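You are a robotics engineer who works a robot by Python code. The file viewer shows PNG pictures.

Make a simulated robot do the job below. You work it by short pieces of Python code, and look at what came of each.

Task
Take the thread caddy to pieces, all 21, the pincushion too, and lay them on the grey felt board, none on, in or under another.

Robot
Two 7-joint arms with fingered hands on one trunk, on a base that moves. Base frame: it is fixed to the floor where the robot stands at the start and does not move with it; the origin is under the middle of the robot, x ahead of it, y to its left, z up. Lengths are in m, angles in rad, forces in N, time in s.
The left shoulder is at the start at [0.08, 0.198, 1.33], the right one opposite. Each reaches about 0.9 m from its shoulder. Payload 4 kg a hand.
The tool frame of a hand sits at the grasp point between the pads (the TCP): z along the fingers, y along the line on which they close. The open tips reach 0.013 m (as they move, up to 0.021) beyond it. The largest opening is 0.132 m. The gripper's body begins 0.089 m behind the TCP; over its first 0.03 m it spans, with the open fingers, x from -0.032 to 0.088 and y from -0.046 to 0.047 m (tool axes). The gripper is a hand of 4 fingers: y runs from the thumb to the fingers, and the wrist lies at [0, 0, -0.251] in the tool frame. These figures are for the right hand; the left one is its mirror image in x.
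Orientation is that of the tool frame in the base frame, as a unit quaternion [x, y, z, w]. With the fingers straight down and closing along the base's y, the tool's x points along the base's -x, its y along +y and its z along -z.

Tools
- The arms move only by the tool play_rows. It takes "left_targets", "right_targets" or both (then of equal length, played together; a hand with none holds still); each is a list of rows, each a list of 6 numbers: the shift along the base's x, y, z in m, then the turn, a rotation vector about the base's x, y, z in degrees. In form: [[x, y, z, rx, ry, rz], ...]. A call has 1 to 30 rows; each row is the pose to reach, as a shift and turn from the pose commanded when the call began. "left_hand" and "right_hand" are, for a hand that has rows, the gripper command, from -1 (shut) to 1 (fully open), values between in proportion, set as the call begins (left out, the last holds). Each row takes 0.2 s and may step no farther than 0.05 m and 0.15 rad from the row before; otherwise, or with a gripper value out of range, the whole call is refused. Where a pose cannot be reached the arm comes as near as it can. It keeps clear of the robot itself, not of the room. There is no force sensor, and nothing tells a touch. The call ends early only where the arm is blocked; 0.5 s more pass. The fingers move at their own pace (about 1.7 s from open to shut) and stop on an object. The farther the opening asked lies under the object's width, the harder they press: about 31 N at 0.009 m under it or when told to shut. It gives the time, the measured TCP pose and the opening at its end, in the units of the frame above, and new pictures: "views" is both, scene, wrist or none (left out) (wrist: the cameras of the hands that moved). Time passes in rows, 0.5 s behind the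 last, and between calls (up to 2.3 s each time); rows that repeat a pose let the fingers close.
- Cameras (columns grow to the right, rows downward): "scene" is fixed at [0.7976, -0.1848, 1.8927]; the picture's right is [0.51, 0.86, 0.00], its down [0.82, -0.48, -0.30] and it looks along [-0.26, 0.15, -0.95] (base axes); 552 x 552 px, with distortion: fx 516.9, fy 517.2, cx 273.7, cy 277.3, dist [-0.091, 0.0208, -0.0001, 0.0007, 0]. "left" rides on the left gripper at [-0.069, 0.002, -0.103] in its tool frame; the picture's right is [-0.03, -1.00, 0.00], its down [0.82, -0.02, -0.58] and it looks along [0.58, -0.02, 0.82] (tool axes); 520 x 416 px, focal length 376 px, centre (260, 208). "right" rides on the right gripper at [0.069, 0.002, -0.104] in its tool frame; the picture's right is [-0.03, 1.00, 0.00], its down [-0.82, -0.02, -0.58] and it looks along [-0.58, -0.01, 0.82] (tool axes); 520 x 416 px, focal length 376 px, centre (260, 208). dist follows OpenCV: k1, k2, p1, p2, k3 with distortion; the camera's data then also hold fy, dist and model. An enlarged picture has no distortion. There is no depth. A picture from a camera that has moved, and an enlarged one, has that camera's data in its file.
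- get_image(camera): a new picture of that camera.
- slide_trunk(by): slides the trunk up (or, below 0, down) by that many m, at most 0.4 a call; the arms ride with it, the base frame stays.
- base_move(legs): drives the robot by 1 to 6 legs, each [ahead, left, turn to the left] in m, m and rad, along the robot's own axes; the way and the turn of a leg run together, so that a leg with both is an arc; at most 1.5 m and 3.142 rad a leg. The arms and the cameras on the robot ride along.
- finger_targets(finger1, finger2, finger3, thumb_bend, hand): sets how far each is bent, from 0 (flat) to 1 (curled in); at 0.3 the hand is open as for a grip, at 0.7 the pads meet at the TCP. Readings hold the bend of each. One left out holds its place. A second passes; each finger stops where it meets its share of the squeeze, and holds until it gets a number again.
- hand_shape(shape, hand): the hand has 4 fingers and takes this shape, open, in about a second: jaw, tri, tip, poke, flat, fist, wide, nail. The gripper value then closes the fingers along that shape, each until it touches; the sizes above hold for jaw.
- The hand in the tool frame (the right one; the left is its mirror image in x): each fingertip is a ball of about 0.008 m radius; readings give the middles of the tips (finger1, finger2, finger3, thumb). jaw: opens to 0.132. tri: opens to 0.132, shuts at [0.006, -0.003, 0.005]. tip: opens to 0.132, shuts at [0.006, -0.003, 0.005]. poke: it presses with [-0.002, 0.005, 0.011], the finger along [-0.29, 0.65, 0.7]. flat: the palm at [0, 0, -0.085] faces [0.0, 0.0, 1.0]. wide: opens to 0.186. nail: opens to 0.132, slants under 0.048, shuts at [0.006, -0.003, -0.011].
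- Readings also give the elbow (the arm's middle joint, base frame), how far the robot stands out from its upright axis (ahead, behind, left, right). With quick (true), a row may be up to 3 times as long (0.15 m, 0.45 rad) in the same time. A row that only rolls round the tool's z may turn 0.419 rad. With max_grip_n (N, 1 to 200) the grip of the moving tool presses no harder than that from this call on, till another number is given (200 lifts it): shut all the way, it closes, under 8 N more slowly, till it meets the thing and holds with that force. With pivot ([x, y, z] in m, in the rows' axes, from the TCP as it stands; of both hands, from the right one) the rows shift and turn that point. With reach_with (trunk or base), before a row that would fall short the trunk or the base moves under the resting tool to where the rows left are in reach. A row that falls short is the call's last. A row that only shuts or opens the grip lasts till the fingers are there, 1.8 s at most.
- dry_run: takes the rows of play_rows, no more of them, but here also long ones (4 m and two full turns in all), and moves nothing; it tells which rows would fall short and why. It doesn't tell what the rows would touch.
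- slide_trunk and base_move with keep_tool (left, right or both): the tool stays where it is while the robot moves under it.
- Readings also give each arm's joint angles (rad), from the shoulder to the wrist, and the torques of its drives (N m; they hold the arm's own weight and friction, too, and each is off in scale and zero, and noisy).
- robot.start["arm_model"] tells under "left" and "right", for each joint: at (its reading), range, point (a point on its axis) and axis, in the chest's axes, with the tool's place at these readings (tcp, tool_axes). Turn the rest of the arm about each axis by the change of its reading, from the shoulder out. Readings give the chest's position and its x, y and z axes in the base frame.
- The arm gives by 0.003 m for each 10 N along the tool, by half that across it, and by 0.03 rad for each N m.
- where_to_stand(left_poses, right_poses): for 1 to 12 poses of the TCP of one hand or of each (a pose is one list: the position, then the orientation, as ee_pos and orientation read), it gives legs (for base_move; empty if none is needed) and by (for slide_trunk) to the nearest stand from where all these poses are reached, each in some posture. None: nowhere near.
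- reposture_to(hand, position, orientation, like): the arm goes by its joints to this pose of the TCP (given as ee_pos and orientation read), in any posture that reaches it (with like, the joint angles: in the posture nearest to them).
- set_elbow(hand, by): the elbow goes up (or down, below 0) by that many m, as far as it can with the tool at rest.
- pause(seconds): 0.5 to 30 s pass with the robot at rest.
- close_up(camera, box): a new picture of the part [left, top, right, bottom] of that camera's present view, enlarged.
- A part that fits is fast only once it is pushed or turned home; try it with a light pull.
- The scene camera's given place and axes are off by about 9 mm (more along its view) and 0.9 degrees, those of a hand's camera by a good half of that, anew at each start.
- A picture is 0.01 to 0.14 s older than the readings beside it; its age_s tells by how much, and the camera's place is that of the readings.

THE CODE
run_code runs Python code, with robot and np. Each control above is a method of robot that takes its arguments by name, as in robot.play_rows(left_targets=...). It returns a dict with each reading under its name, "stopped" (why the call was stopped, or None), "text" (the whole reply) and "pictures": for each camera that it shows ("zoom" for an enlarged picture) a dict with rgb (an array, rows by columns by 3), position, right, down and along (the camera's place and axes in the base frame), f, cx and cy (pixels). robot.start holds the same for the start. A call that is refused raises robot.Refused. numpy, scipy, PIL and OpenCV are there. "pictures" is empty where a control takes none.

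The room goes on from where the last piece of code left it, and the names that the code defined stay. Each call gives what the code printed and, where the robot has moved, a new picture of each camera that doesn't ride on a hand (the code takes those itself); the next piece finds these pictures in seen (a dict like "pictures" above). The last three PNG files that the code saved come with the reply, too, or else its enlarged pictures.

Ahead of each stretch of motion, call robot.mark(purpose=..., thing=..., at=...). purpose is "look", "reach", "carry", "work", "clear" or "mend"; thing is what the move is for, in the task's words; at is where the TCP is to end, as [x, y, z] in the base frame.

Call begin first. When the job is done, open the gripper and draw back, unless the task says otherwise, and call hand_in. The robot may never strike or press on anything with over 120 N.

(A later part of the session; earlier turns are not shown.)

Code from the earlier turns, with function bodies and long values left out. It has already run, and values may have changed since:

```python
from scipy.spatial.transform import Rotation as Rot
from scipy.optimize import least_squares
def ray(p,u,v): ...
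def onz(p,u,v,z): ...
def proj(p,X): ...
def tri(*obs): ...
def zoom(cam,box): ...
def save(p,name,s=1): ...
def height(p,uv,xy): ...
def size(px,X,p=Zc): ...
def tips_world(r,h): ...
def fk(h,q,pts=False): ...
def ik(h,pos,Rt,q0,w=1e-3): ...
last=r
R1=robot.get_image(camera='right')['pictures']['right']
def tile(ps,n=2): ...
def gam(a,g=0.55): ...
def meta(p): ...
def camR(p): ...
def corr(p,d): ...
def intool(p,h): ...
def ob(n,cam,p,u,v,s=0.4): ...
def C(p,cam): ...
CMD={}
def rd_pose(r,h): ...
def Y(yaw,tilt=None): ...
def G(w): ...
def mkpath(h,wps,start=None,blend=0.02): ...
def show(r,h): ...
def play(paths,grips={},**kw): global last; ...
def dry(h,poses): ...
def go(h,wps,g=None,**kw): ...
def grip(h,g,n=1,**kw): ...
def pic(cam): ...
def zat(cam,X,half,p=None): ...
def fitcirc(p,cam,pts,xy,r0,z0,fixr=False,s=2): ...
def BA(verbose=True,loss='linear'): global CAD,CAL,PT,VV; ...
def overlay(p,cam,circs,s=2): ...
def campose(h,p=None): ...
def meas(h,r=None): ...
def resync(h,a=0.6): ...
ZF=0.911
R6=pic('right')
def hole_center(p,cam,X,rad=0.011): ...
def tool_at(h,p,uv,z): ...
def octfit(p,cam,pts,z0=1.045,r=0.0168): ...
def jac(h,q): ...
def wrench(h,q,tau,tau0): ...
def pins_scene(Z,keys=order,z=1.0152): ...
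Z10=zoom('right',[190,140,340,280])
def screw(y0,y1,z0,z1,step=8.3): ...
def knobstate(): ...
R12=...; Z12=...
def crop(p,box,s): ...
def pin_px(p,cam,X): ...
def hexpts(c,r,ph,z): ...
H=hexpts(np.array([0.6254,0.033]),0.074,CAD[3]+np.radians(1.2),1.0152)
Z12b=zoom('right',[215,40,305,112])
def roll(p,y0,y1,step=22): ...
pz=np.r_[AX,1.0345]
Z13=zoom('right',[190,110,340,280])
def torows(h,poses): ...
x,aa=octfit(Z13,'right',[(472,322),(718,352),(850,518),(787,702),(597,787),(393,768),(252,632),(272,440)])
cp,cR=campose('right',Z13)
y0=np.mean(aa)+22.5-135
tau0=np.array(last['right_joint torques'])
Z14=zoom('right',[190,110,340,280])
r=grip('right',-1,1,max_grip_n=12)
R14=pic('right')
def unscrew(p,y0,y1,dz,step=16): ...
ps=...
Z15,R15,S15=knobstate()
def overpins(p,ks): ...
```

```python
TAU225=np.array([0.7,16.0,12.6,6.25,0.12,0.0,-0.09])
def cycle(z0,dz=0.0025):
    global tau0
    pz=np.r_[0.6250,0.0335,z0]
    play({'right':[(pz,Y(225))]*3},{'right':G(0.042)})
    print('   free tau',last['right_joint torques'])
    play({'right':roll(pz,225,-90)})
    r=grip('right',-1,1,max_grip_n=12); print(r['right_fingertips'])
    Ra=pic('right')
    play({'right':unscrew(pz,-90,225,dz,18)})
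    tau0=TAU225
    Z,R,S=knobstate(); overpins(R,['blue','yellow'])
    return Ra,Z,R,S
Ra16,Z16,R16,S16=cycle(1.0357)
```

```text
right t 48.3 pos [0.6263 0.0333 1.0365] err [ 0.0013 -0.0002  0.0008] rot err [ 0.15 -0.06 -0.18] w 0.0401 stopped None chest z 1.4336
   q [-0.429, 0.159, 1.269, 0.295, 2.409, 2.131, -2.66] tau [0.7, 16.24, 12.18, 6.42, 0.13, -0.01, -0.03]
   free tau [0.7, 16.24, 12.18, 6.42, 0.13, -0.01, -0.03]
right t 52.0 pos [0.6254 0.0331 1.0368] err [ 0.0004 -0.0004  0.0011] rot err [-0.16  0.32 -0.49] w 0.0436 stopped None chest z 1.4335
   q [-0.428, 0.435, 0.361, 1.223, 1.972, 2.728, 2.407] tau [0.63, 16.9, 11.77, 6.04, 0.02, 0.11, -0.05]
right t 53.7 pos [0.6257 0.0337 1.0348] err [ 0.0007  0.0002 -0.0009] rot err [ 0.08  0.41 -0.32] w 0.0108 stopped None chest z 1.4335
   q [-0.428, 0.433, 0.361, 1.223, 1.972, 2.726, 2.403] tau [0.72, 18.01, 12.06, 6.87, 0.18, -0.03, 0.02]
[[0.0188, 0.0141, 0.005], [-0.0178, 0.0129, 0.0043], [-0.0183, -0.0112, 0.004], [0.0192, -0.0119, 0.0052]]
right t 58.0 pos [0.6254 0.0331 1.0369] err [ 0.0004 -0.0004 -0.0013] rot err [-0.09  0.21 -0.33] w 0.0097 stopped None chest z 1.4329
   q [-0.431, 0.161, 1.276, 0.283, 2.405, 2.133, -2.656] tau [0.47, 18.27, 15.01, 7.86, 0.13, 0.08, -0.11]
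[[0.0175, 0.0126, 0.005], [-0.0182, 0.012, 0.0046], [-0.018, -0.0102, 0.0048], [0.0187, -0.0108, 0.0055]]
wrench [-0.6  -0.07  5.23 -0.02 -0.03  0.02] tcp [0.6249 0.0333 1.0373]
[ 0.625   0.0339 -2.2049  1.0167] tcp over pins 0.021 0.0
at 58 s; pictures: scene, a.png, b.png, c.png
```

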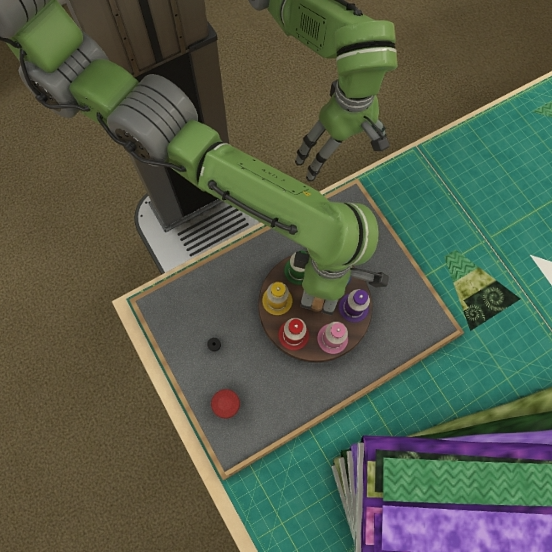

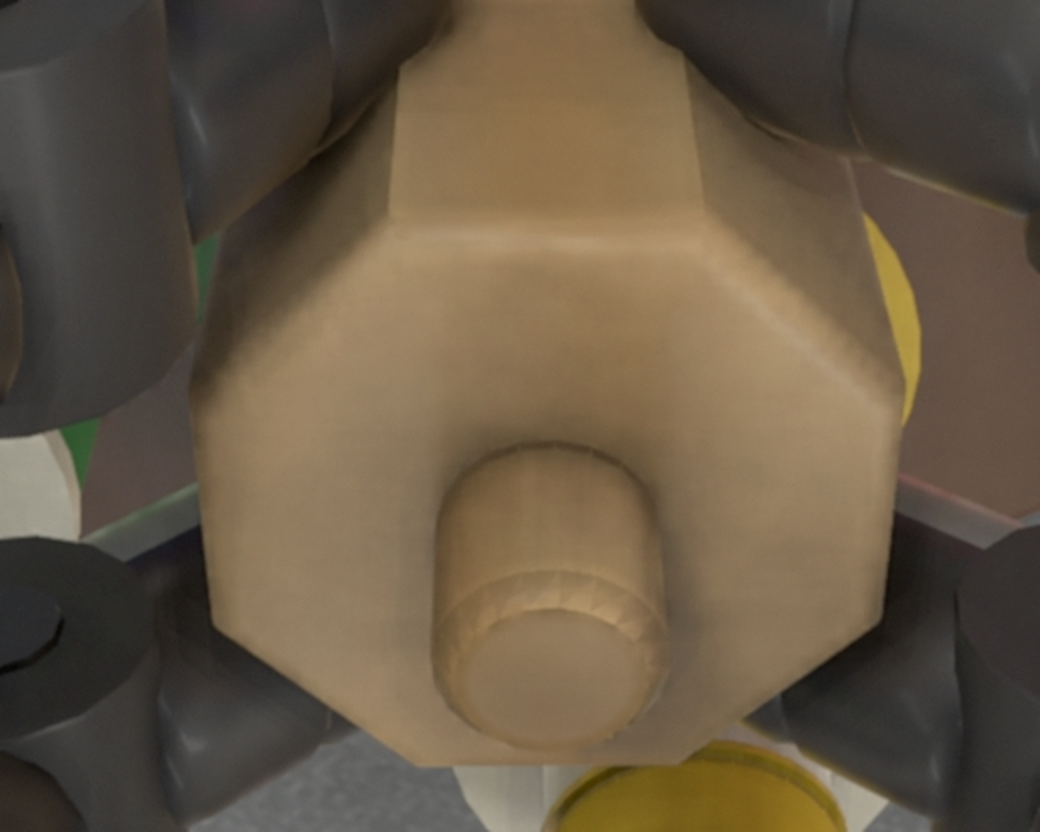

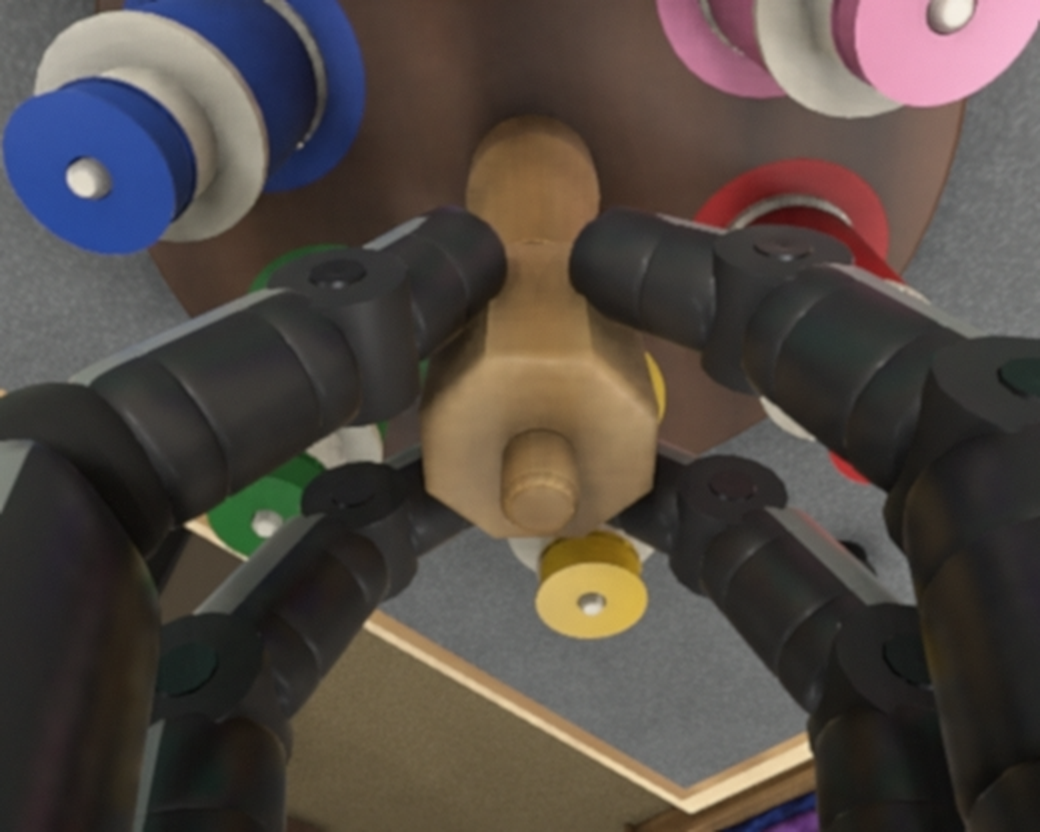

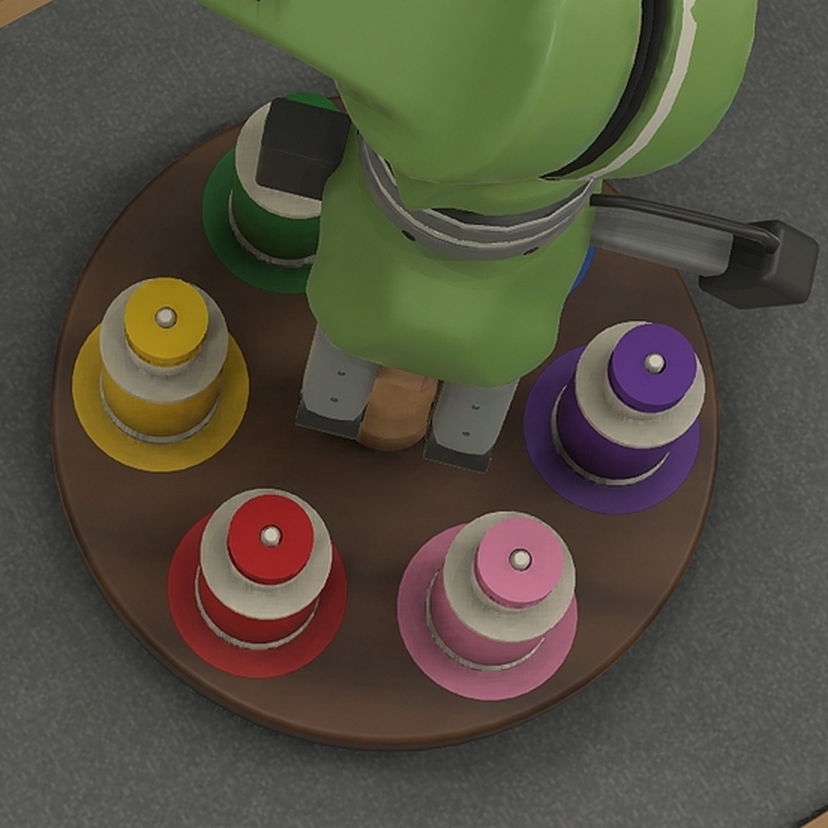

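```python
for Z,pts,zp in ((Z10,[(437,165),(748,238),(882,450),(787,672),(552,770),(290,725),(127,540)],1.0144),
                 (Z12,[(425,168),(737,232),(874,448),(783,667),(543,768),(285,726),(120,538)],1.0151),
                 (Z15,[(357,220),(668,216),(876,392),(858,625),(660,772),(392,773),(189,630),(163,402)],1.0171),
                 (Z16,[(390,216),(702,213),(904,393),(882,620),(680,765),(415,765),(213,622),(191,400)],1.0167)):
    x,aa=octfit(Z,'right',pts); print(x,x[2]-zp)
Z16b=zoom('right',[225,85,312,155]); save(gam(Z16b['rgb'],.8),'a.png',2)
```

```text
[0.6251 0.0339 1.0466] 0.032150226968693296
[0.6249 0.034  1.0477] 0.03255059085749257
[0.626  0.034  1.0515] 0.03439422355916033
[0.6252 0.0338 1.0518] 0.03513259055142948
at 58 s; pictures: a.png
```

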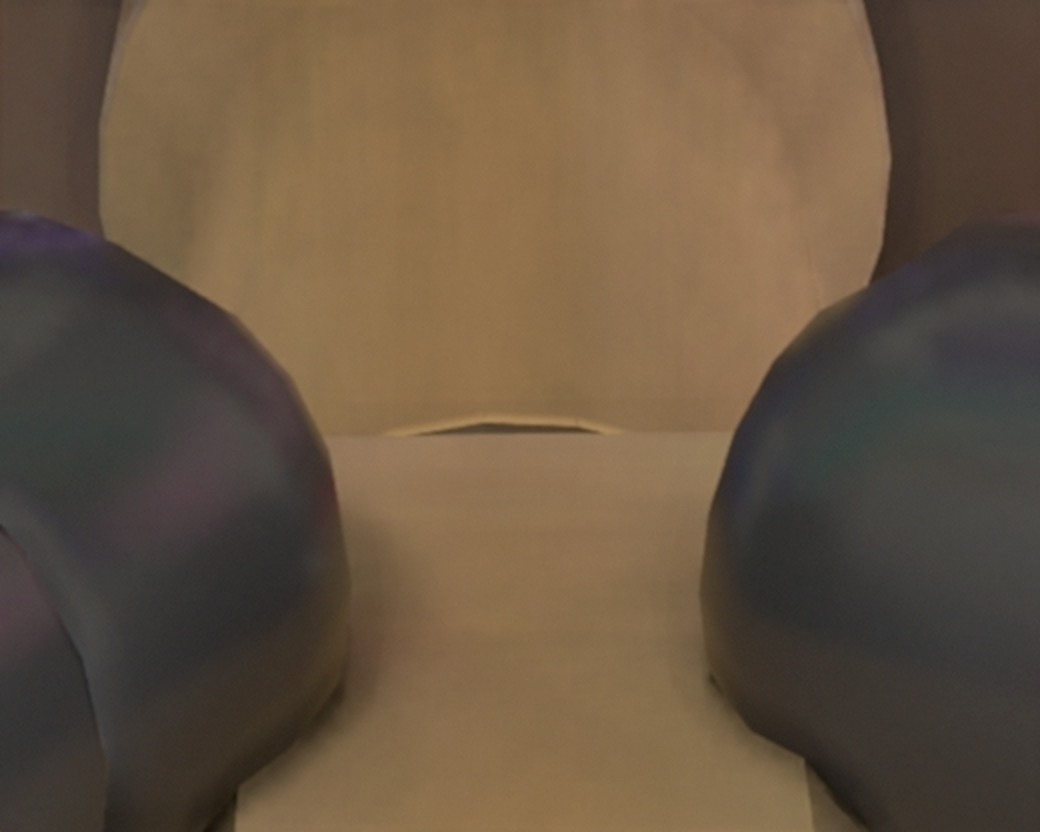

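```python
Z16c=zoom('right',[215,40,305,112]); save(tile([gam(Z12b['rgb'],.7),gam(Z16c['rgb'],.7)],1),'a.png',1.5)
ims=[crop(p,[215,45,315,135],4.5) for p in (R12,R15,R16,R14)]
ims=[np.clip((im.astype(float)-40)*2.0,0,255).astype(np.uint8) for im in ims]
save(tile(ims),'b.png')
Z16s=zoom('scene',[295,280,340,325]); save(gam(Z16s['rgb'],.6),'c.png',1.5)
```

```text
at 58 s; pictures: a.png, b.png, c.png
```

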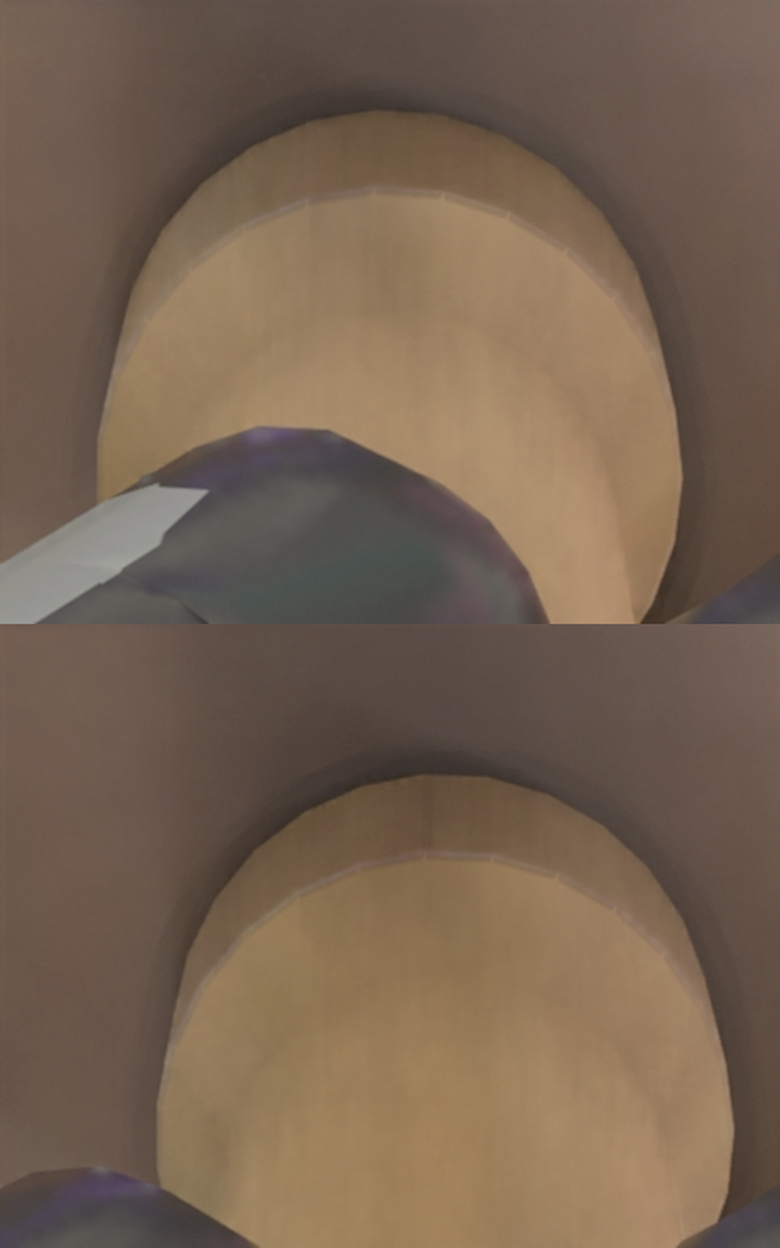

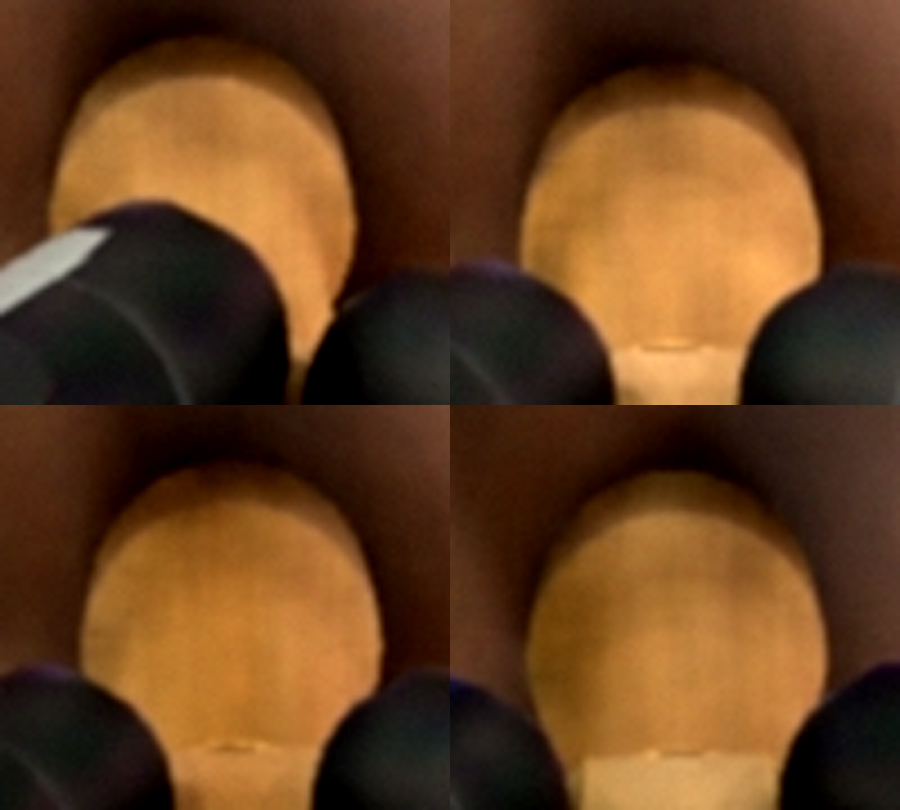

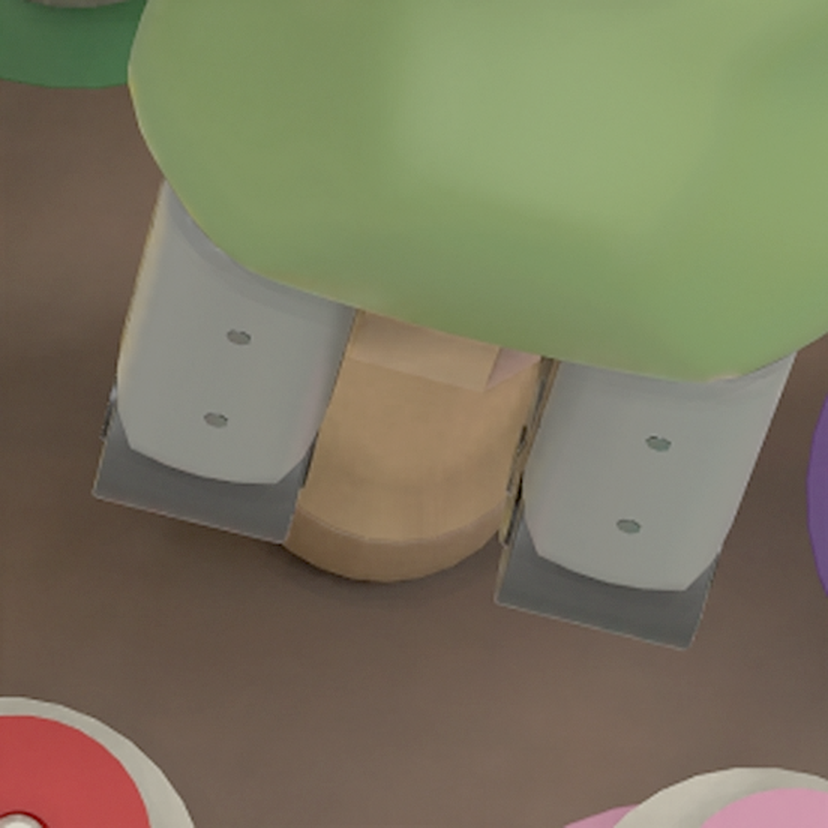

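```python
robot.mark(purpose='work',thing='centre post of the thread caddy',at=[0.625,0.0335,1.04])
z0=1.0368
for i in range(2):
    Ra17,Z17,R17,S17=cycle(z0)
    w=wrench('right',last['right_joint angles'],last['right_joint torques'],TAU225)
    z0+=0.0011
    if w[2]<3: print('free?'); break
```

```text
right t 59.1 pos [0.6249 0.0347 1.0365] err [-0.0001  0.0012 -0.0003] rot err [-0.19  0.17 -0.59] w 0.0412 stopped None chest z 1.4322
   q [-0.431, 0.164, 1.271, 0.284, 2.407, 2.131, -2.653] tau [0.7, 15.32, 12.36, 6.26, 0.09, 0.04, -0.08]
   free tau [0.7, 15.32, 12.36, 6.26, 0.09, 0.04, -0.08]
right t 62.7 pos [0.625  0.0326 1.0367] err [ 0.     -0.0009 -0.0001] rot err [-0.08  0.24 -0.16] w 0.0437 stopped None chest z 1.4321
   q [-0.429, 0.428, 0.37, 1.222, 1.969, 2.728, 2.402] tau [1.22, 17.03, 11.35, 6.01, 0.25, -0.09, -0.08]
right t 64.6 pos [0.6269 0.0329 1.0357] err [ 0.0019 -0.0006 -0.0011] rot err [-0.08  0.41  0.16] w 0.0103 stopped None chest z 1.4321
   q [-0.429, 0.428, 0.37, 1.22, 1.97, 2.724, 2.398] tau [0.45, 17.53, 11.79, 6.63, 0.33, 0.05, -0.06]
[[0.0182, 0.0135, 0.0052], [-0.018, 0.0124, 0.0055], [-0.0183, -0.0113, 0.0054], [0.0193, -0.0106, 0.0046]]
right t 68.8 pos [0.6253 0.0329 1.0368] err [ 0.0003 -0.0006 -0.0025] rot err [-0.04  0.11 -0.08] w 0.0092 stopped None chest z 1.4326
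   q [-0.431, 0.155, 1.272, 0.295, 2.402, 2.136, -2.663] tau [0.93, 18.68, 15.75, 8.47, 0.14, -0.23, -0.12]
[[0.0184, 0.0142, 0.0043], [-0.0179, 0.0104, 0.0037], [-0.0173, -0.0101, 0.0042], [0.0203, -0.0103, 0.0048]]
wrench [ 1.03  0.26  5.48  0.06 -0.03  0.03] tcp [0.6246 0.0326 1.0373]
[ 0.6248  0.0332 -2.2033  1.0164] tcp over pins 0.0214 0.0
right t 69.8 pos [0.6251 0.0328 1.0372] err [ 0.0001 -0.0007 -0.0007] rot err [-0.15  0.06 -0.33] w 0.0427 stopped None chest z 1.4333
   q [-0.431, 0.159, 1.272, 0.295, 2.402, 2.14, -2.662] tau [0.59, 15.88, 12.59, 6.25, 0.13, -0.03, -0.11]
   free tau [0.59, 15.88, 12.59, 6.25, 0.13, -0.03, -0.11]
right t 73.6 pos [0.6261 0.0342 1.0377] err [ 0.0011  0.0007 -0.0002] rot err [ 0.16  0.16 -0.49] w 0.0411 stopped None chest z 1.4332
   q [-0.428, 0.436, 0.354, 1.236, 1.962, 2.74, 2.396] tau [1.2, 17.47, 11.1, 5.91, 0.18, -0.05, -0.04]
right t 75.2 pos [0.6257 0.0334 1.037 ] err [ 0.0007 -0.0001 -0.0009] rot err [ 0.24  0.24 -0.24] w 0.0097 stopped None chest z 1.4332
   q [-0.428, 0.431, 0.358, 1.237, 1.962, 2.742, 2.391] tau [1.04, 17.86, 11.7, 6.77, 0.02, -0.09, 0.03]
[[0.0179, 0.0132, 0.0044], [-0.0177, 0.0127, 0.0056], [-0.0181, -0.0122, 0.0042], [0.0199, -0.0091, 0.0052]]
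right t 79.5 pos [0.6255 0.033  1.0406] err [ 0.0005 -0.0005  0.0002] rot err [-0.26  0.02 -0.08] w 0.0086 stopped None chest z 1.4332
   q [-0.433, 0.154, 1.264, 0.321, 2.386, 2.157, -2.674] tau [1.2, 16.65, 13.05, 6.36, 0.24, -0.13, -0.13]
[[0.0179, 0.0105, 0.0039], [-0.018, 0.0123, 0.0044], [-0.0181, -0.0122, 0.0042], [0.0199, -0.0067, 0.004]]
wrench [1.   0.26 0.29 0.11 0.06 0.03] tcp [0.6241 0.0328 1.0402]
[ 0.6238  0.033  -2.2051  1.0151] tcp over pins 0.0247 0.0
free?
at 79 s; pictures: scene, a.png, b.png, c.png
```

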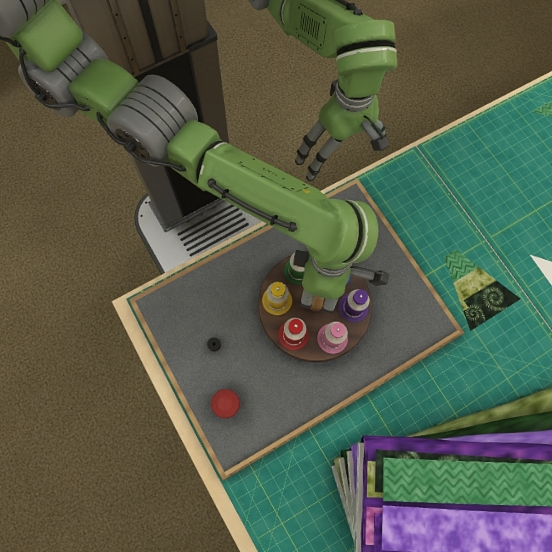

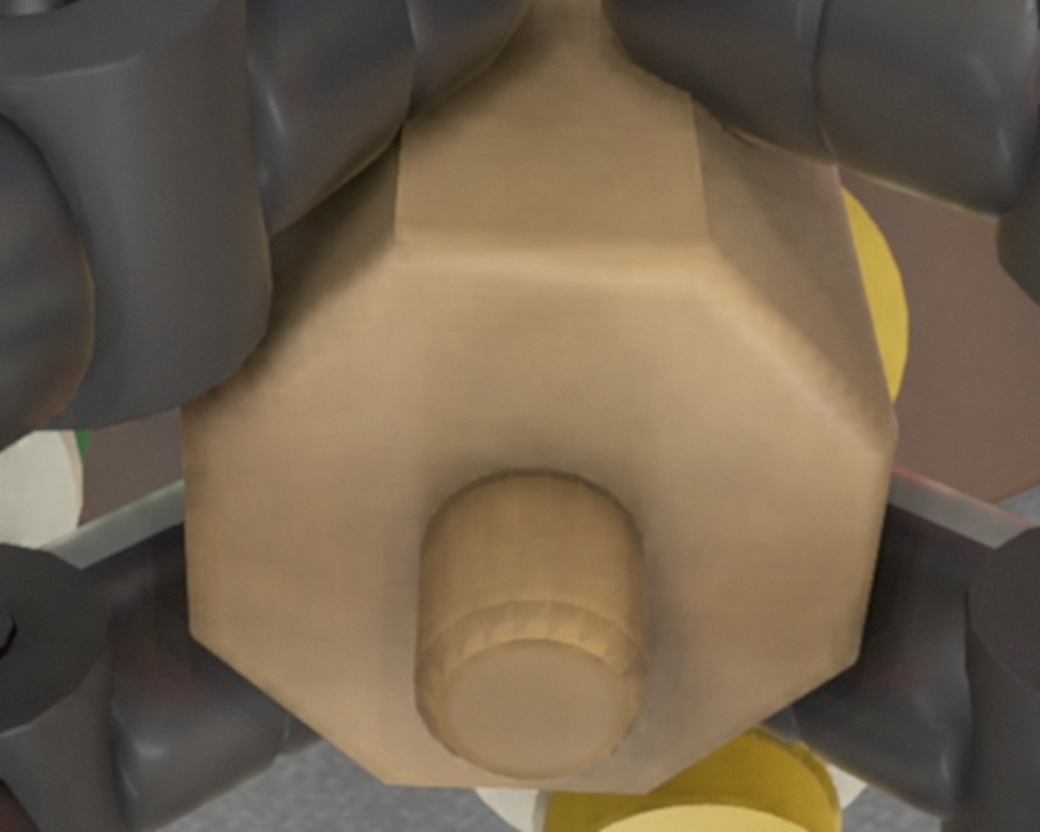

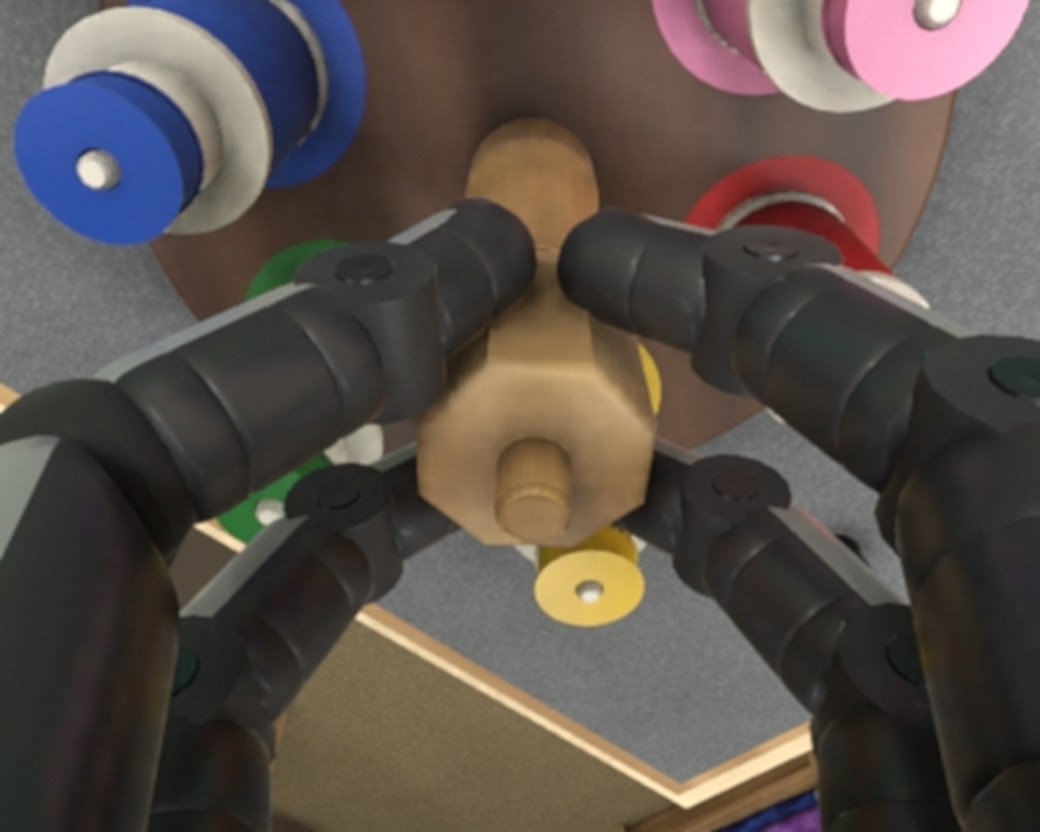

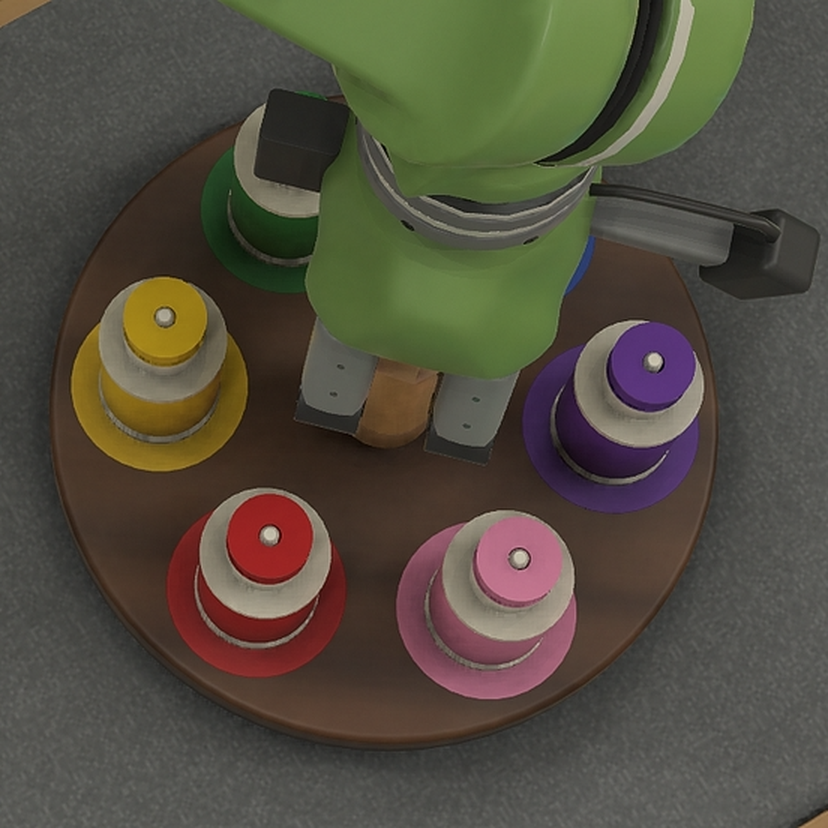

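```python
def TIL(d,t):
    """fingers lean t deg from straight down towards heading d, camera on top"""
    ax=np.array([np.sin(np.radians(d)),-np.cos(np.radians(d)),0]); return Rot.from_rotvec(ax*np.radians(t))*Y(d+180)
p=CMD['right'][0].copy()
for d,end in ((90,[0.475,-0.215]),(75,[0.47,-0.22]),(60,[0.47,-0.22]),(45,[0.475,-0.225]),(0,[0.475,-0.225])):
  for t in (80,70):
    ps=mkpath('right',[(p+[0,0,0.115],Y(225),0.04),([0.60,-0.15,1.15],TIL(45,10),0.045),([*end,1.01],TIL(d,t-10),0.04),([*end,0.95],TIL(d,t),0.04)])
    print(d,t,len(ps),TIL(d,t).apply([0,0,1]).round(2),dry('right',ps))
```

```text
90 80 20 [ 0.    0.98 -0.17] right hand would fall short: row 6, 7, 8, 9, 10, 11, 12, 13, 14, 15, 16, 17, 18, 19, 20 (row 6: joint 3, 7 at its end (1 is at the shoulder); short by 0.041 m and 0.035 rad; another posture of the arm reaches the last pose; with reach_with the robot looks for a place from which the rows are in reach)
90 70 19 [ 0.    0.94 -0.34] right hand would fall short: row 6, 7, 8, 9, 10, 11, 12, 13, 14, 15, 16, 17, 18, 19 (row 6: joint 3, 7 at its end (1 is at the shoulder); short by 0.041 m and 0.035 rad; another posture of the arm reaches the last pose; with reach_with the robot looks for a place from which the rows are in reach)
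75 80 19 [ 0.25  0.95 -0.17] right hand would fall short: row 6, 7, 8, 9, 10, 11, 12, 13, 14, 15, 16, 17, 18, 19 (row 6: joint 3, 7 at its end (1 is at the shoulder); short by 0.041 m and 0.035 rad; another posture of the arm reaches the last pose; with reach_with the robot looks for a place from which the rows are in reach)
75 70 17 [ 0.24  0.91 -0.34] right hand would fall short: row 5, 6, 7, 8, 9, 10, 11, 12, 13, 14, 15, 16, 17 (row 5: joint 3, 7 at its end (1 is at the shoulder); short by 0.009 m and 0.0 rad; another posture of the arm reaches the last pose; with reach_with the robot looks for a place from which the rows are in reach)
60 80 18 [ 0.49  0.85 -0.17] right hand would fall short: row 6, 7, 8, 9, 10, 11, 12, 13, 14, 15, 16, 17, 18 (row 6: joint 3, 7 at its end (1 is at the shoulder); short by 0.045 m and 0.035 rad; another posture of the arm reaches the last pose; with reach_with the robot looks for a place from which the rows are in reach)
60 70 17 [ 0.47  0.81 -0.34] right hand would fall short: row 6, 7, 8, 9, 10, 11, 12, 13, 14, 15, 16, 17 (row 6: joint 3, 7 at its end (1 is at the shoulder); short by 0.042 m and 0.035 rad; another posture of the arm reaches the last pose; with reach_with the robot looks for a place from which the rows are in reach)
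45 80 18 [ 0.7   0.7  -0.17] right hand would fall short: row 6, 7, 8, 9, 10, 11, 12, 13, 14, 15, 16, 17, 18 (row 6: joint 3, 7 at its end (1 is at the shoulder); short by 0.043 m and 0.035 rad; another posture of the arm reaches the last pose; with reach_with the robot looks for a place from which the rows are in reach)
45 70 16 [ 0.66  0.66 -0.34] right hand would fall short: row 5, 6, 7, 8, 9, 10, 11, 12, 13, 14, 15, 16 (row 5: joint 3, 7 at its end (1 is at the shoulder); short by 0.009 m and 0.0 rad; another posture of the arm reaches the last pose; with reach_with the robot looks for a place from which the rows are in reach)
0 80 20 [ 0.98  0.   -0.17] right hand would fall short: row 6, 7, 8, 9, 10, 11, 14, 15, 16, 17, 18, 19, 20 (row 6: joint 3, 7 at its end (1 is at the shoulder); short by 0.041 m and 0.035 rad; no clear posture reaches the last pose from here; it does with the base 0.1 m ahead and 0.0 to the left; it does with the tool turned by [0.052, 0.0, 0.262] rad about the base axes; with reach_with the robot looks for a place from which the rows are in reach)
0 70 19 [ 0.94  0.   -0.34] right hand would fall short: row 6, 7, 8, 9, 10, 11, 14, 15, 16, 17, 18, 19 (row 6: joint 3, 7 at its end (1 is at the shoulder); short by 0.041 m and 0.035 rad; no clear posture reaches the last pose from here; it does with the base 0.1 m ahead and 0.0 to the left; it does with the tool turned by [-0.07, -0.192, -0.175] rad about the base axes; with reach_with the robot looks for a place from which the rows are in reach)
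at 79 s; pictures: scene
```

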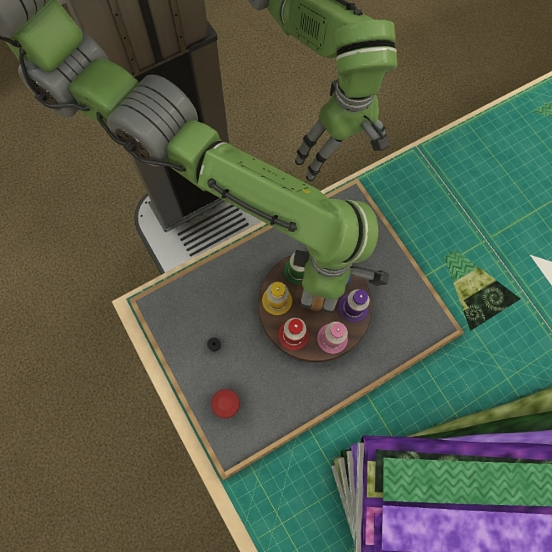

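```python
CH=np.array([0.0868,0.0207,1.430])
qn=np.array(last['right_joint angles'])
def TIL2(d,t,roll):
    ax=np.array([np.sin(np.radians(d)),-np.cos(np.radians(d)),0]); return Rot.from_rotvec(ax*np.radians(t))*Y(d+180+roll)
rng=np.random.default_rng(0)
for end,d in (([0.475,-0.215],90),([0.47,-0.22],60),([0.475,-0.225],45),([0.475,-0.225],20),([0.475,-0.225],0)):
    for dzt in (0,-0.1):
        sols=[]
        for q0_ in (qn,np.r_[qn[:6],0],np.r_[qn[:6],2.4],np.array([0.5,-0.3,0.6,1.0,2.5,1.5,-1.5]),np.array([0.5,-0.3,0.6,1.0,0.5,1.5,1.5])):
            q,e,er=ik('right',np.r_[end,0.95]-CH-[0,0,dzt],TIL2(d,78,0).as_matrix(),q0_)
            if e<0.001 and er<0.005: sols.append(q.round(2))
        print(end,d,dzt)
        for s_ in sols: print('     ',s_)
```

```text
[0.475, -0.215] 90 0
      [0.74 0.12 0.77 0.15 2.81 2.85 1.09]
      [0.74 0.13 0.8  0.08 2.85 2.79 1.12]
[0.475, -0.215] 90 -0.1
[0.47, -0.22] 60 0
      [ 0.96 -0.45  1.36  0.04  1.95 -2.24  0.11]
      [ 0.96 -0.45  1.36  0.04  1.95 -2.24  0.11]
      [ 0.96 -0.43  0.93  0.69 -2.85  2.4   1.75]
[0.47, -0.22] 60 -0.1
      [ 0.96 -0.78  1.65  0.39  2.17 -2.45  0.53]
      [ 0.96 -0.77  1.59  0.48  2.19 -2.47  0.58]
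[0.475, -0.225] 45 0
      [ 1.02 -0.7   1.56  0.04  1.91 -1.99 -0.05]
      [ 1.02 -0.73  1.4   0.34  1.94 -2.03  0.08]
      [ 1.02 -0.57  0.79  1.02 -2.59  2.14  2.03]
[0.475, -0.225] 45 -0.1
      [ 1.02 -1.05  1.65  0.66  2.04 -2.15  0.39]
      [ 1.02 -1.05  1.65  0.66  2.04 -2.15  0.39]
      [ 1.02 -0.73  0.92  1.35 -2.61  2.26  2.25]
[0.475, -0.225] 20 0
      [ 1.04 -1.14  1.39  0.71  1.96 -1.55 -0.13]
      [ 1.04 -1.14  1.39  0.71 -2.1   1.55  2.1 ]
      [ 1.04 -1.02  1.06  1.04  1.93 -1.56  0.01]
      [ 1.04 -0.96  0.92  1.17 -2.15  1.57  2.27]
[0.475, -0.225] 20 -0.1
      [ 1.04 -1.14  1.    1.55  1.87 -1.62  0.35]
      [ 1.04 -1.14  1.    1.55 -2.24  1.62  2.53]
      [ 1.04 -1.14  1.    1.55  1.87 -1.62  0.35]
      [ 1.04 -1.13  0.98  1.56 -2.24  1.62  2.53]
[0.475, -0.225] 0 0
      [ 0.65 -1.14  0.86  1.32  2.13 -0.79 -0.4 ]
      [ 0.65 -1.14  0.86  1.31 -1.42  0.79  2.33]
      [ 0.65 -1.11  0.8   1.37  2.11 -0.79 -0.37]
      [ 0.65 -1.14  0.86  1.32 -1.42  0.79  2.33]
[0.475, -0.225] 0 -0.1
      [ 0.65 -1.14  0.58  1.93  1.68 -0.74  0.13]
      [ 0.65 -1.14  0.58  1.93  1.68 -0.74  0.13]
      [ 0.65 -1.14  0.58  1.93 -1.84  0.74  2.89]
at 79 s; pictures: none, as the robot has not moved
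```

```python
def TILr(d,t,yaw):
    ax=np.array([np.sin(np.radians(d)),-np.cos(np.radians(d)),0]); return Rot.from_rotvec(ax*np.radians(t))*Y(yaw)
def laypath(end,d,t,yaw,z=0.95,n2=9):
    p=CMD['right'][0].copy(); out=[]
    key=[(p,0,225.),(p+[0,0,0.05],0,225.),(p+[0,0,0.115],0,225+(yaw-225)*0.3),(np.array([0.62,-0.12,1.15]),0.1*t,225+(yaw-225)*0.7),(np.r_[(np.array(end)+[0.62,-0.12])/2,1.08],0.55*t,yaw),(np.r_[end,z+0.05],0.9*t,yaw),(np.r_[end,z],t,yaw)]
    for (a,ta,ya),(b,tb,yb) in zip(key[:-1],key[1:]):
        for s in (1/3,2/3,1): out.append((a+s*(b-a),TILr(d,ta+s*(tb-ta),ya+s*(yb-ya))))
    return out
import re
for end,d in (([0.48,-0.228],0),([0.48,-0.228],20),([0.48,-0.13],-45),([0.50,-0.19],-20),([0.66,-0.13],35),([0.62,-0.125],0),([0.475,-0.225],45),([0.475,-0.215],90)):
    for yaw in (d+180,d-180):
        if yaw<-140 or yaw>235: continue
        for t in (50,65,78):
            s=dry('right',laypath(end,d,t,yaw))
            print(end,d,yaw,t,s[:150].replace('right hand would fall short: ',''))
```

```text
[0.48, -0.228] 0 180 50 row 14, 15, 16, 17, 18 (row 14: the arm would meet the robot's body; short by 0.023 m and 0.052 rad; the last pose is in 
[0.48, -0.228] 0 180 65 row 14, 15, 16, 17, 18 (row 14: joint 5 at its end (1 is at the shoulder); short by 0.03 m and 0.105 rad; no clear postur
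[0.48, -0.228] 0 180 78 row 13, 14, 15, 16, 17, 18 (row 13: joint 5 at its end (1 is at the shoulder); short by 0.005 m and 0.017 rad; no clear p
[0.48, -0.228] 20 200 50 row 12, 14, 15, 16, 17, 18 (row 12: the arm would meet the robot's body; short by 0.006 m and 0.017 rad; the last pose is
[0.48, -0.228] 20 200 65 row 12, 13, 14, 15, 16, 17, 18 (row 12: the arm would meet the robot's body; short by 0.018 m and 0.087 rad; the last pos
[0.48, -0.228] 20 200 78 row 12, 13, 14, 15, 16, 17, 18 (row 12: the arm would meet the robot's body; short by 0.028 m and 0.157 rad; another post
[0.48, -0.13] -45 135 50 every row is in reach
[0.48, -0.13] -45 135 65 every row is in reach
[0.48, -0.13] -45 135 78 every row is in reach
[0.5, -0.19] -20 160 50 every row is in reach
[0.5, -0.19] -20 160 65 every row is in reach
[0.5, -0.19] -20 160 78 every row is in reach
[0.66, -0.13] 35 215 50 row 9, 14, 15, 16, 17, 18 (row 9: joint 3, 7 at its end (1 is at the shoulder); short by 0.052 m and 0.035 rad; another p
[0.66, -0.13] 35 215 65 row 9, 13, 14, 15, 16, 17, 18 (row 9: joint 3, 7 at its end (1 is at the shoulder); short by 0.052 m and 0.035 rad; anoth
[0.66, -0.13] 35 215 78 row 9, 12, 13, 14, 15, 16, 17, 18 (row 9: joint 3, 7 at its end (1 is at the shoulder); short by 0.049 m and 0.035 rad; a
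[0.62, -0.125] 0 180 50 every row is in reach
[0.62, -0.125] 0 180 65 every row is in reach
[0.62, -0.125] 0 180 78 every row is in reach
[0.475, -0.225] 45 225 50 row 8, 9, 10, 11, 12, 13, 14, 15, 16, 17, 18 (row 8: joint 3, 7 at its end (1 is at the shoulder); short by 0.032 m and 0
[0.475, -0.225] 45 225 65 row 8, 9, 10, 11, 12, 13, 14, 15, 16, 17, 18 (row 8: joint 3, 7 at its end (1 is at the shoulder); short by 0.032 m and 0
[0.475, -0.225] 45 225 78 row 8, 9, 10, 11, 12, 13, 14, 15, 16, 17, 18 (row 8: joint 3, 7 at its end (1 is at the shoulder); short by 0.032 m and 0
[0.475, -0.225] 45 -135 50 row 12, 13, 14, 15, 16, 17, 18 (row 12: joint 4, 6 at its end (1 is at the shoulder); short by 0.024 m and 3.665 rad; ano
[0.475, -0.225] 45 -135 65 row 12, 13, 14, 15, 16, 17, 18 (row 12: joint 5 at its end (1 is at the shoulder); short by 0.032 m and 4.224 rad; anothe
[0.475, -0.225] 45 -135 78 row 12, 13, 14, 15, 16, 17, 18 (row 12: joint 5 at its end (1 is at the shoulder); short by 0.034 m and 4.032 rad; anothe
[0.475, -0.215] 90 -90 50 every row is in reach
[0.475, -0.215] 90 -90 65 every row is in reach
[0.475, -0.215] 90 -90 78 every row is in reach
at 79 s; pictures: scene
```

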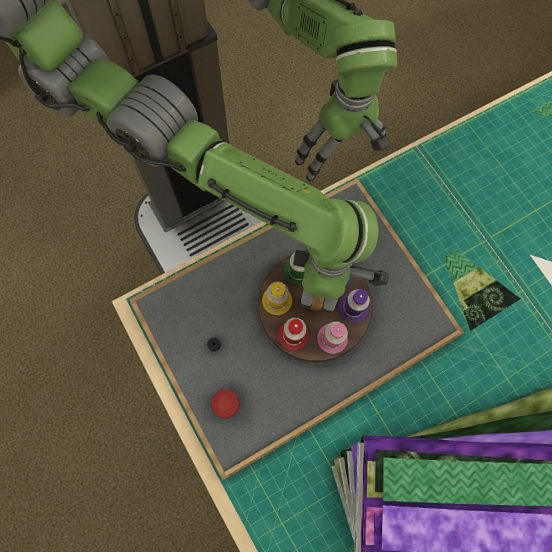

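```python
pc=C(R6,'right'); a_=onz(pc,260,715/2,ZF); print('frame foot',a_,'frame top',height(pc,(260,741/2),a_[:2]))
pc=C(R1,'right'); print('table edge',onz(pc,2.5,2.5,0.905),onz(pc,150,415,0.905))
robot.mark(purpose='carry',thing='centre post of the thread caddy',at=[0.492,-0.21,0.943])
p=CMD['right'][0].copy()
ps=[(p+[0,0,dz],Y(y)) for dz,y in ((0.004,225),(0.012,225),(0.024,225),(0.04,218),(0.06,210),(0.08,202),(0.098,194),(0.11,186),(0.116,180))]
print(dry('right',ps)); r=play({'right':ps}); print(r['right_fingertips'])
R18=pic('right'); save(R18,'a.png',2); S18=zoom('scene',[265,235,375,345]); save(gam(S18['rgb'],.8),'b.png',1.8)
```

```text
frame foot [ 0.8045 -0.2145  0.911 ] frame top [ 0.8045 -0.2145  0.9179]
table edge [ 0.4065 -0.3028  0.905 ] [ 0.929  -0.3101  0.905 ]
every row is in reach
right t 81.7 pos [0.626  0.0337 1.1579] err [0.001  0.0002 0.0015] rot err [-0.   -0.   -0.34] w 0.0087 stopped None chest z 1.4332
   q [-0.429, 0.281, 1.405, 0.276, 2.105, 2.567, -2.175] tau [0.08, 16.72, 12.34, 6.12, 0.0, 0.12, -0.11]
[[0.0179, 0.0105, 0.0039], [-0.018, 0.0123, 0.0044], [-0.0181, -0.0122, 0.0042], [0.0209, -0.0068, 0.003]]
at 82 s; pictures: scene, a.png, b.png
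```

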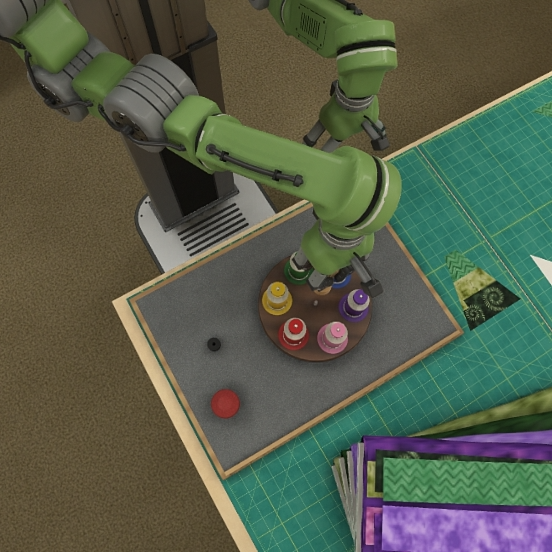

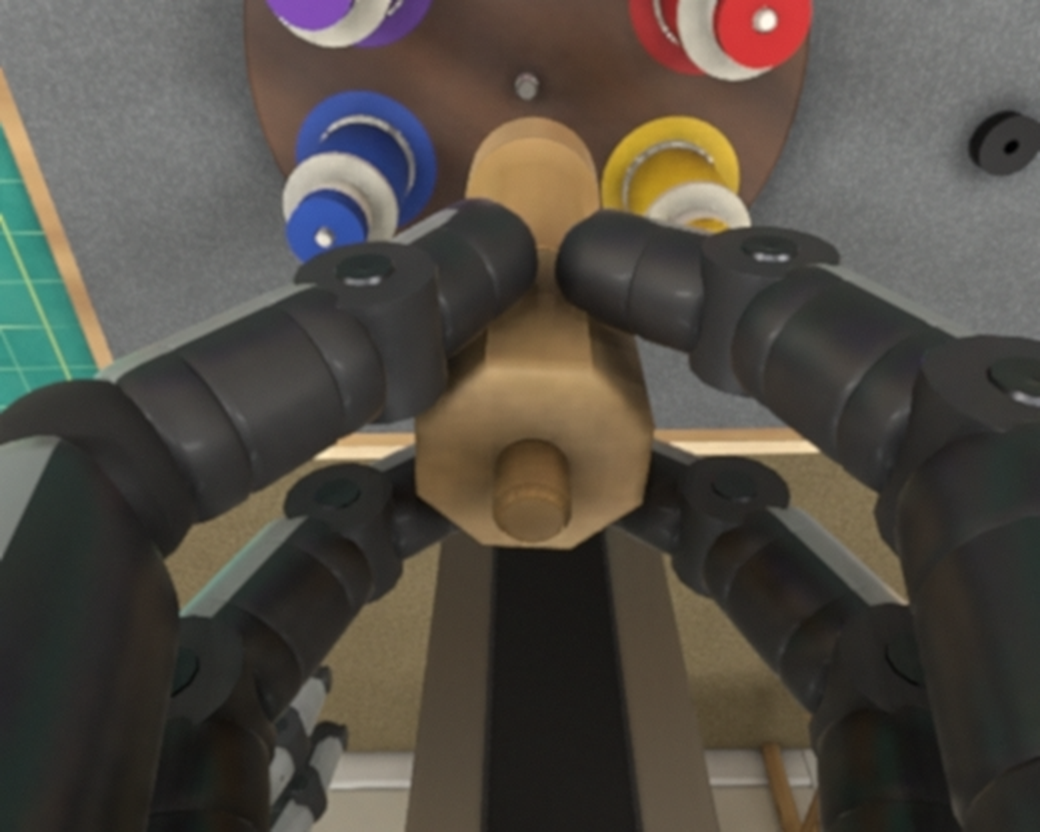

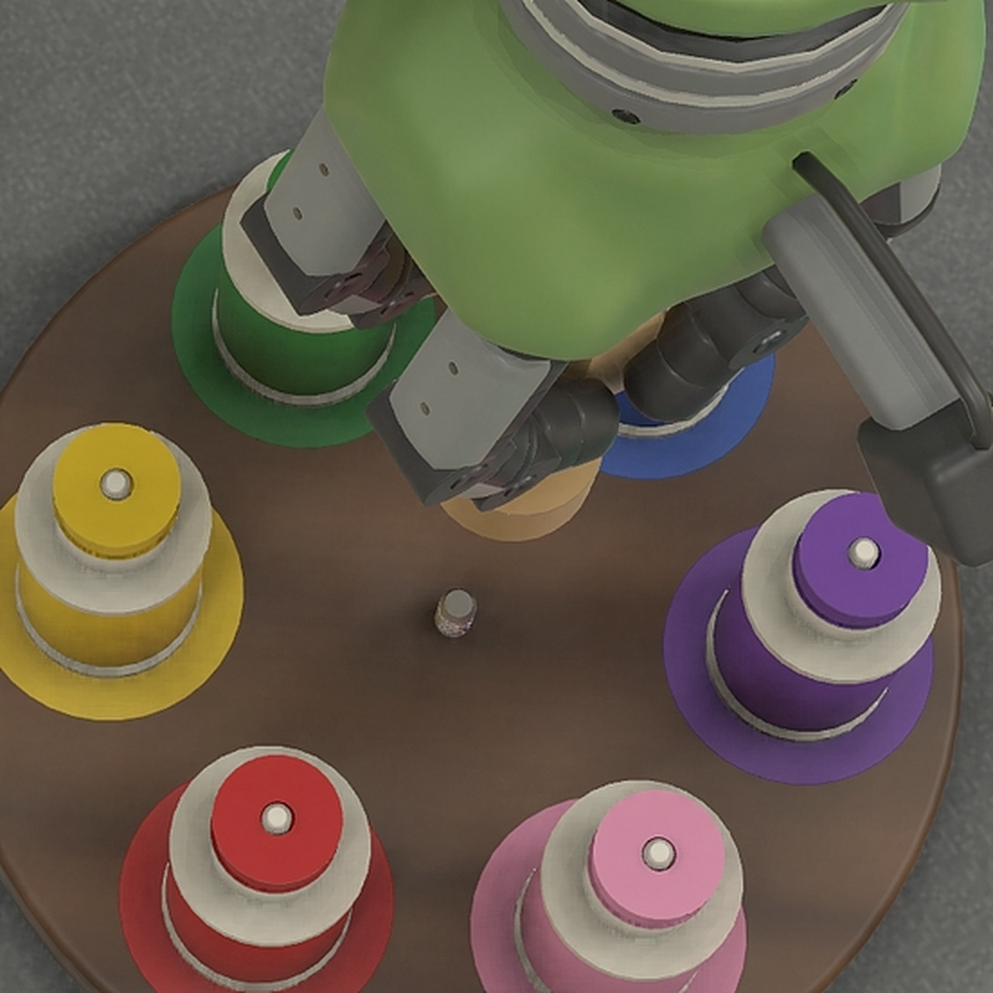

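```python
x,aa=octfit(Z17,'right',[(395,238),(708,243),(897,440),(857,665),(645,792),(385,783),(190,636),(180,410)])
cp,cR=campose('right',Z17); print('knob top in tool',cR.inv().apply(x-cp))
zpost=ZF+0.114-(x[2]-cp[2]); print(zpost)
resync('right',0.5)
PP=np.array([0.765,-0.21])
robot.mark(purpose='carry',thing='centre post of the thread caddy',at=[*PP,zpost])
ps=mkpath('right',[([0.70,-0.10,1.145],Y(135),0.035),([*PP,1.05],Y(90),0.035),([*PP,zpost+0.012],Y(90),0.015),([*PP,zpost+0.003],Y(90),0.006)])
print(len(ps),dry('right',ps))
```

```text
knob top in tool [-0.     -0.0003 -0.015 ]
1.0100139561189472
   resync right [ 0.0001 -0.0005  0.0013] [-0.03  0.05 -0.26]
16 every row is in reach
at 82 s; pictures: scene
```

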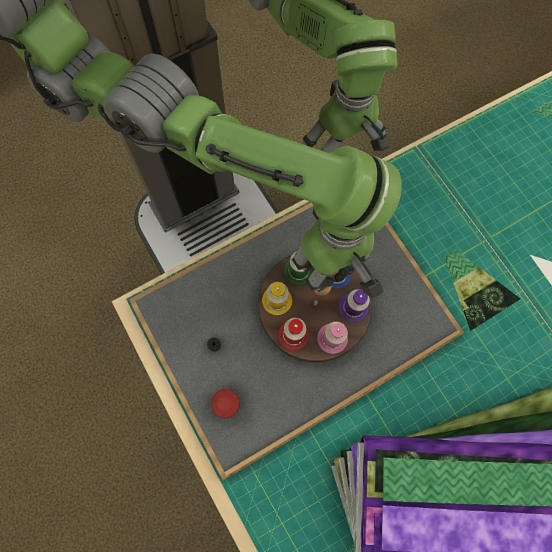

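```python
play({'right':ps}); tau0=np.array(last['right_joint torques']); m0=meas('right'); print(m0[0],(m0[1]*Y(90).inv()).as_rotvec(degrees=True))
dz=m0[0][2]-CMD['right'][0][2]
r=play({'right':[(np.r_[PP,zpost+0.001-dz],Y(90)),(np.r_[PP,zpost-0.001-dz],Y(90))]})
print('wrench',wrench('right',last['right_joint angles'],last['right_joint torques'],tau0),meas('right')[0])
R19=pic('right'); save(R19,'a.png',2)
```

```text
right t 85.7 pos [ 0.7655 -0.209   1.0143] err [0.0005 0.001  0.0013] rot err [-0.24 -0.08  0.  ] w 0.0086 stopped None chest z 1.4325
   q [0.051, 0.831, 0.272, 0.552, 2.463, 2.025, -0.726] tau [0.6, 22.05, 12.57, 6.32, 0.0, 0.04, -0.1]
[ 0.7642 -0.2096  1.0136] [-0.25   -0.132   0.0498]
right t 86.3 pos [ 0.766  -0.2109  1.0099] err [ 0.001  -0.0009  0.0015] rot err [-0.24 -0.08  0.  ] w 0.0087 stopped None chest z 1.4326
   q [0.052, 0.841, 0.257, 0.546, 2.471, 2.007, -0.719] tau [0.78, 20.4, 11.21, 5.26, 0.15, -0.07, -0.05]
wrench [ 1.26  0.11 -3.8   0.08  0.01 -0.05] [ 0.7657 -0.2104  1.0105]
at 86 s; pictures: scene, a.png
```

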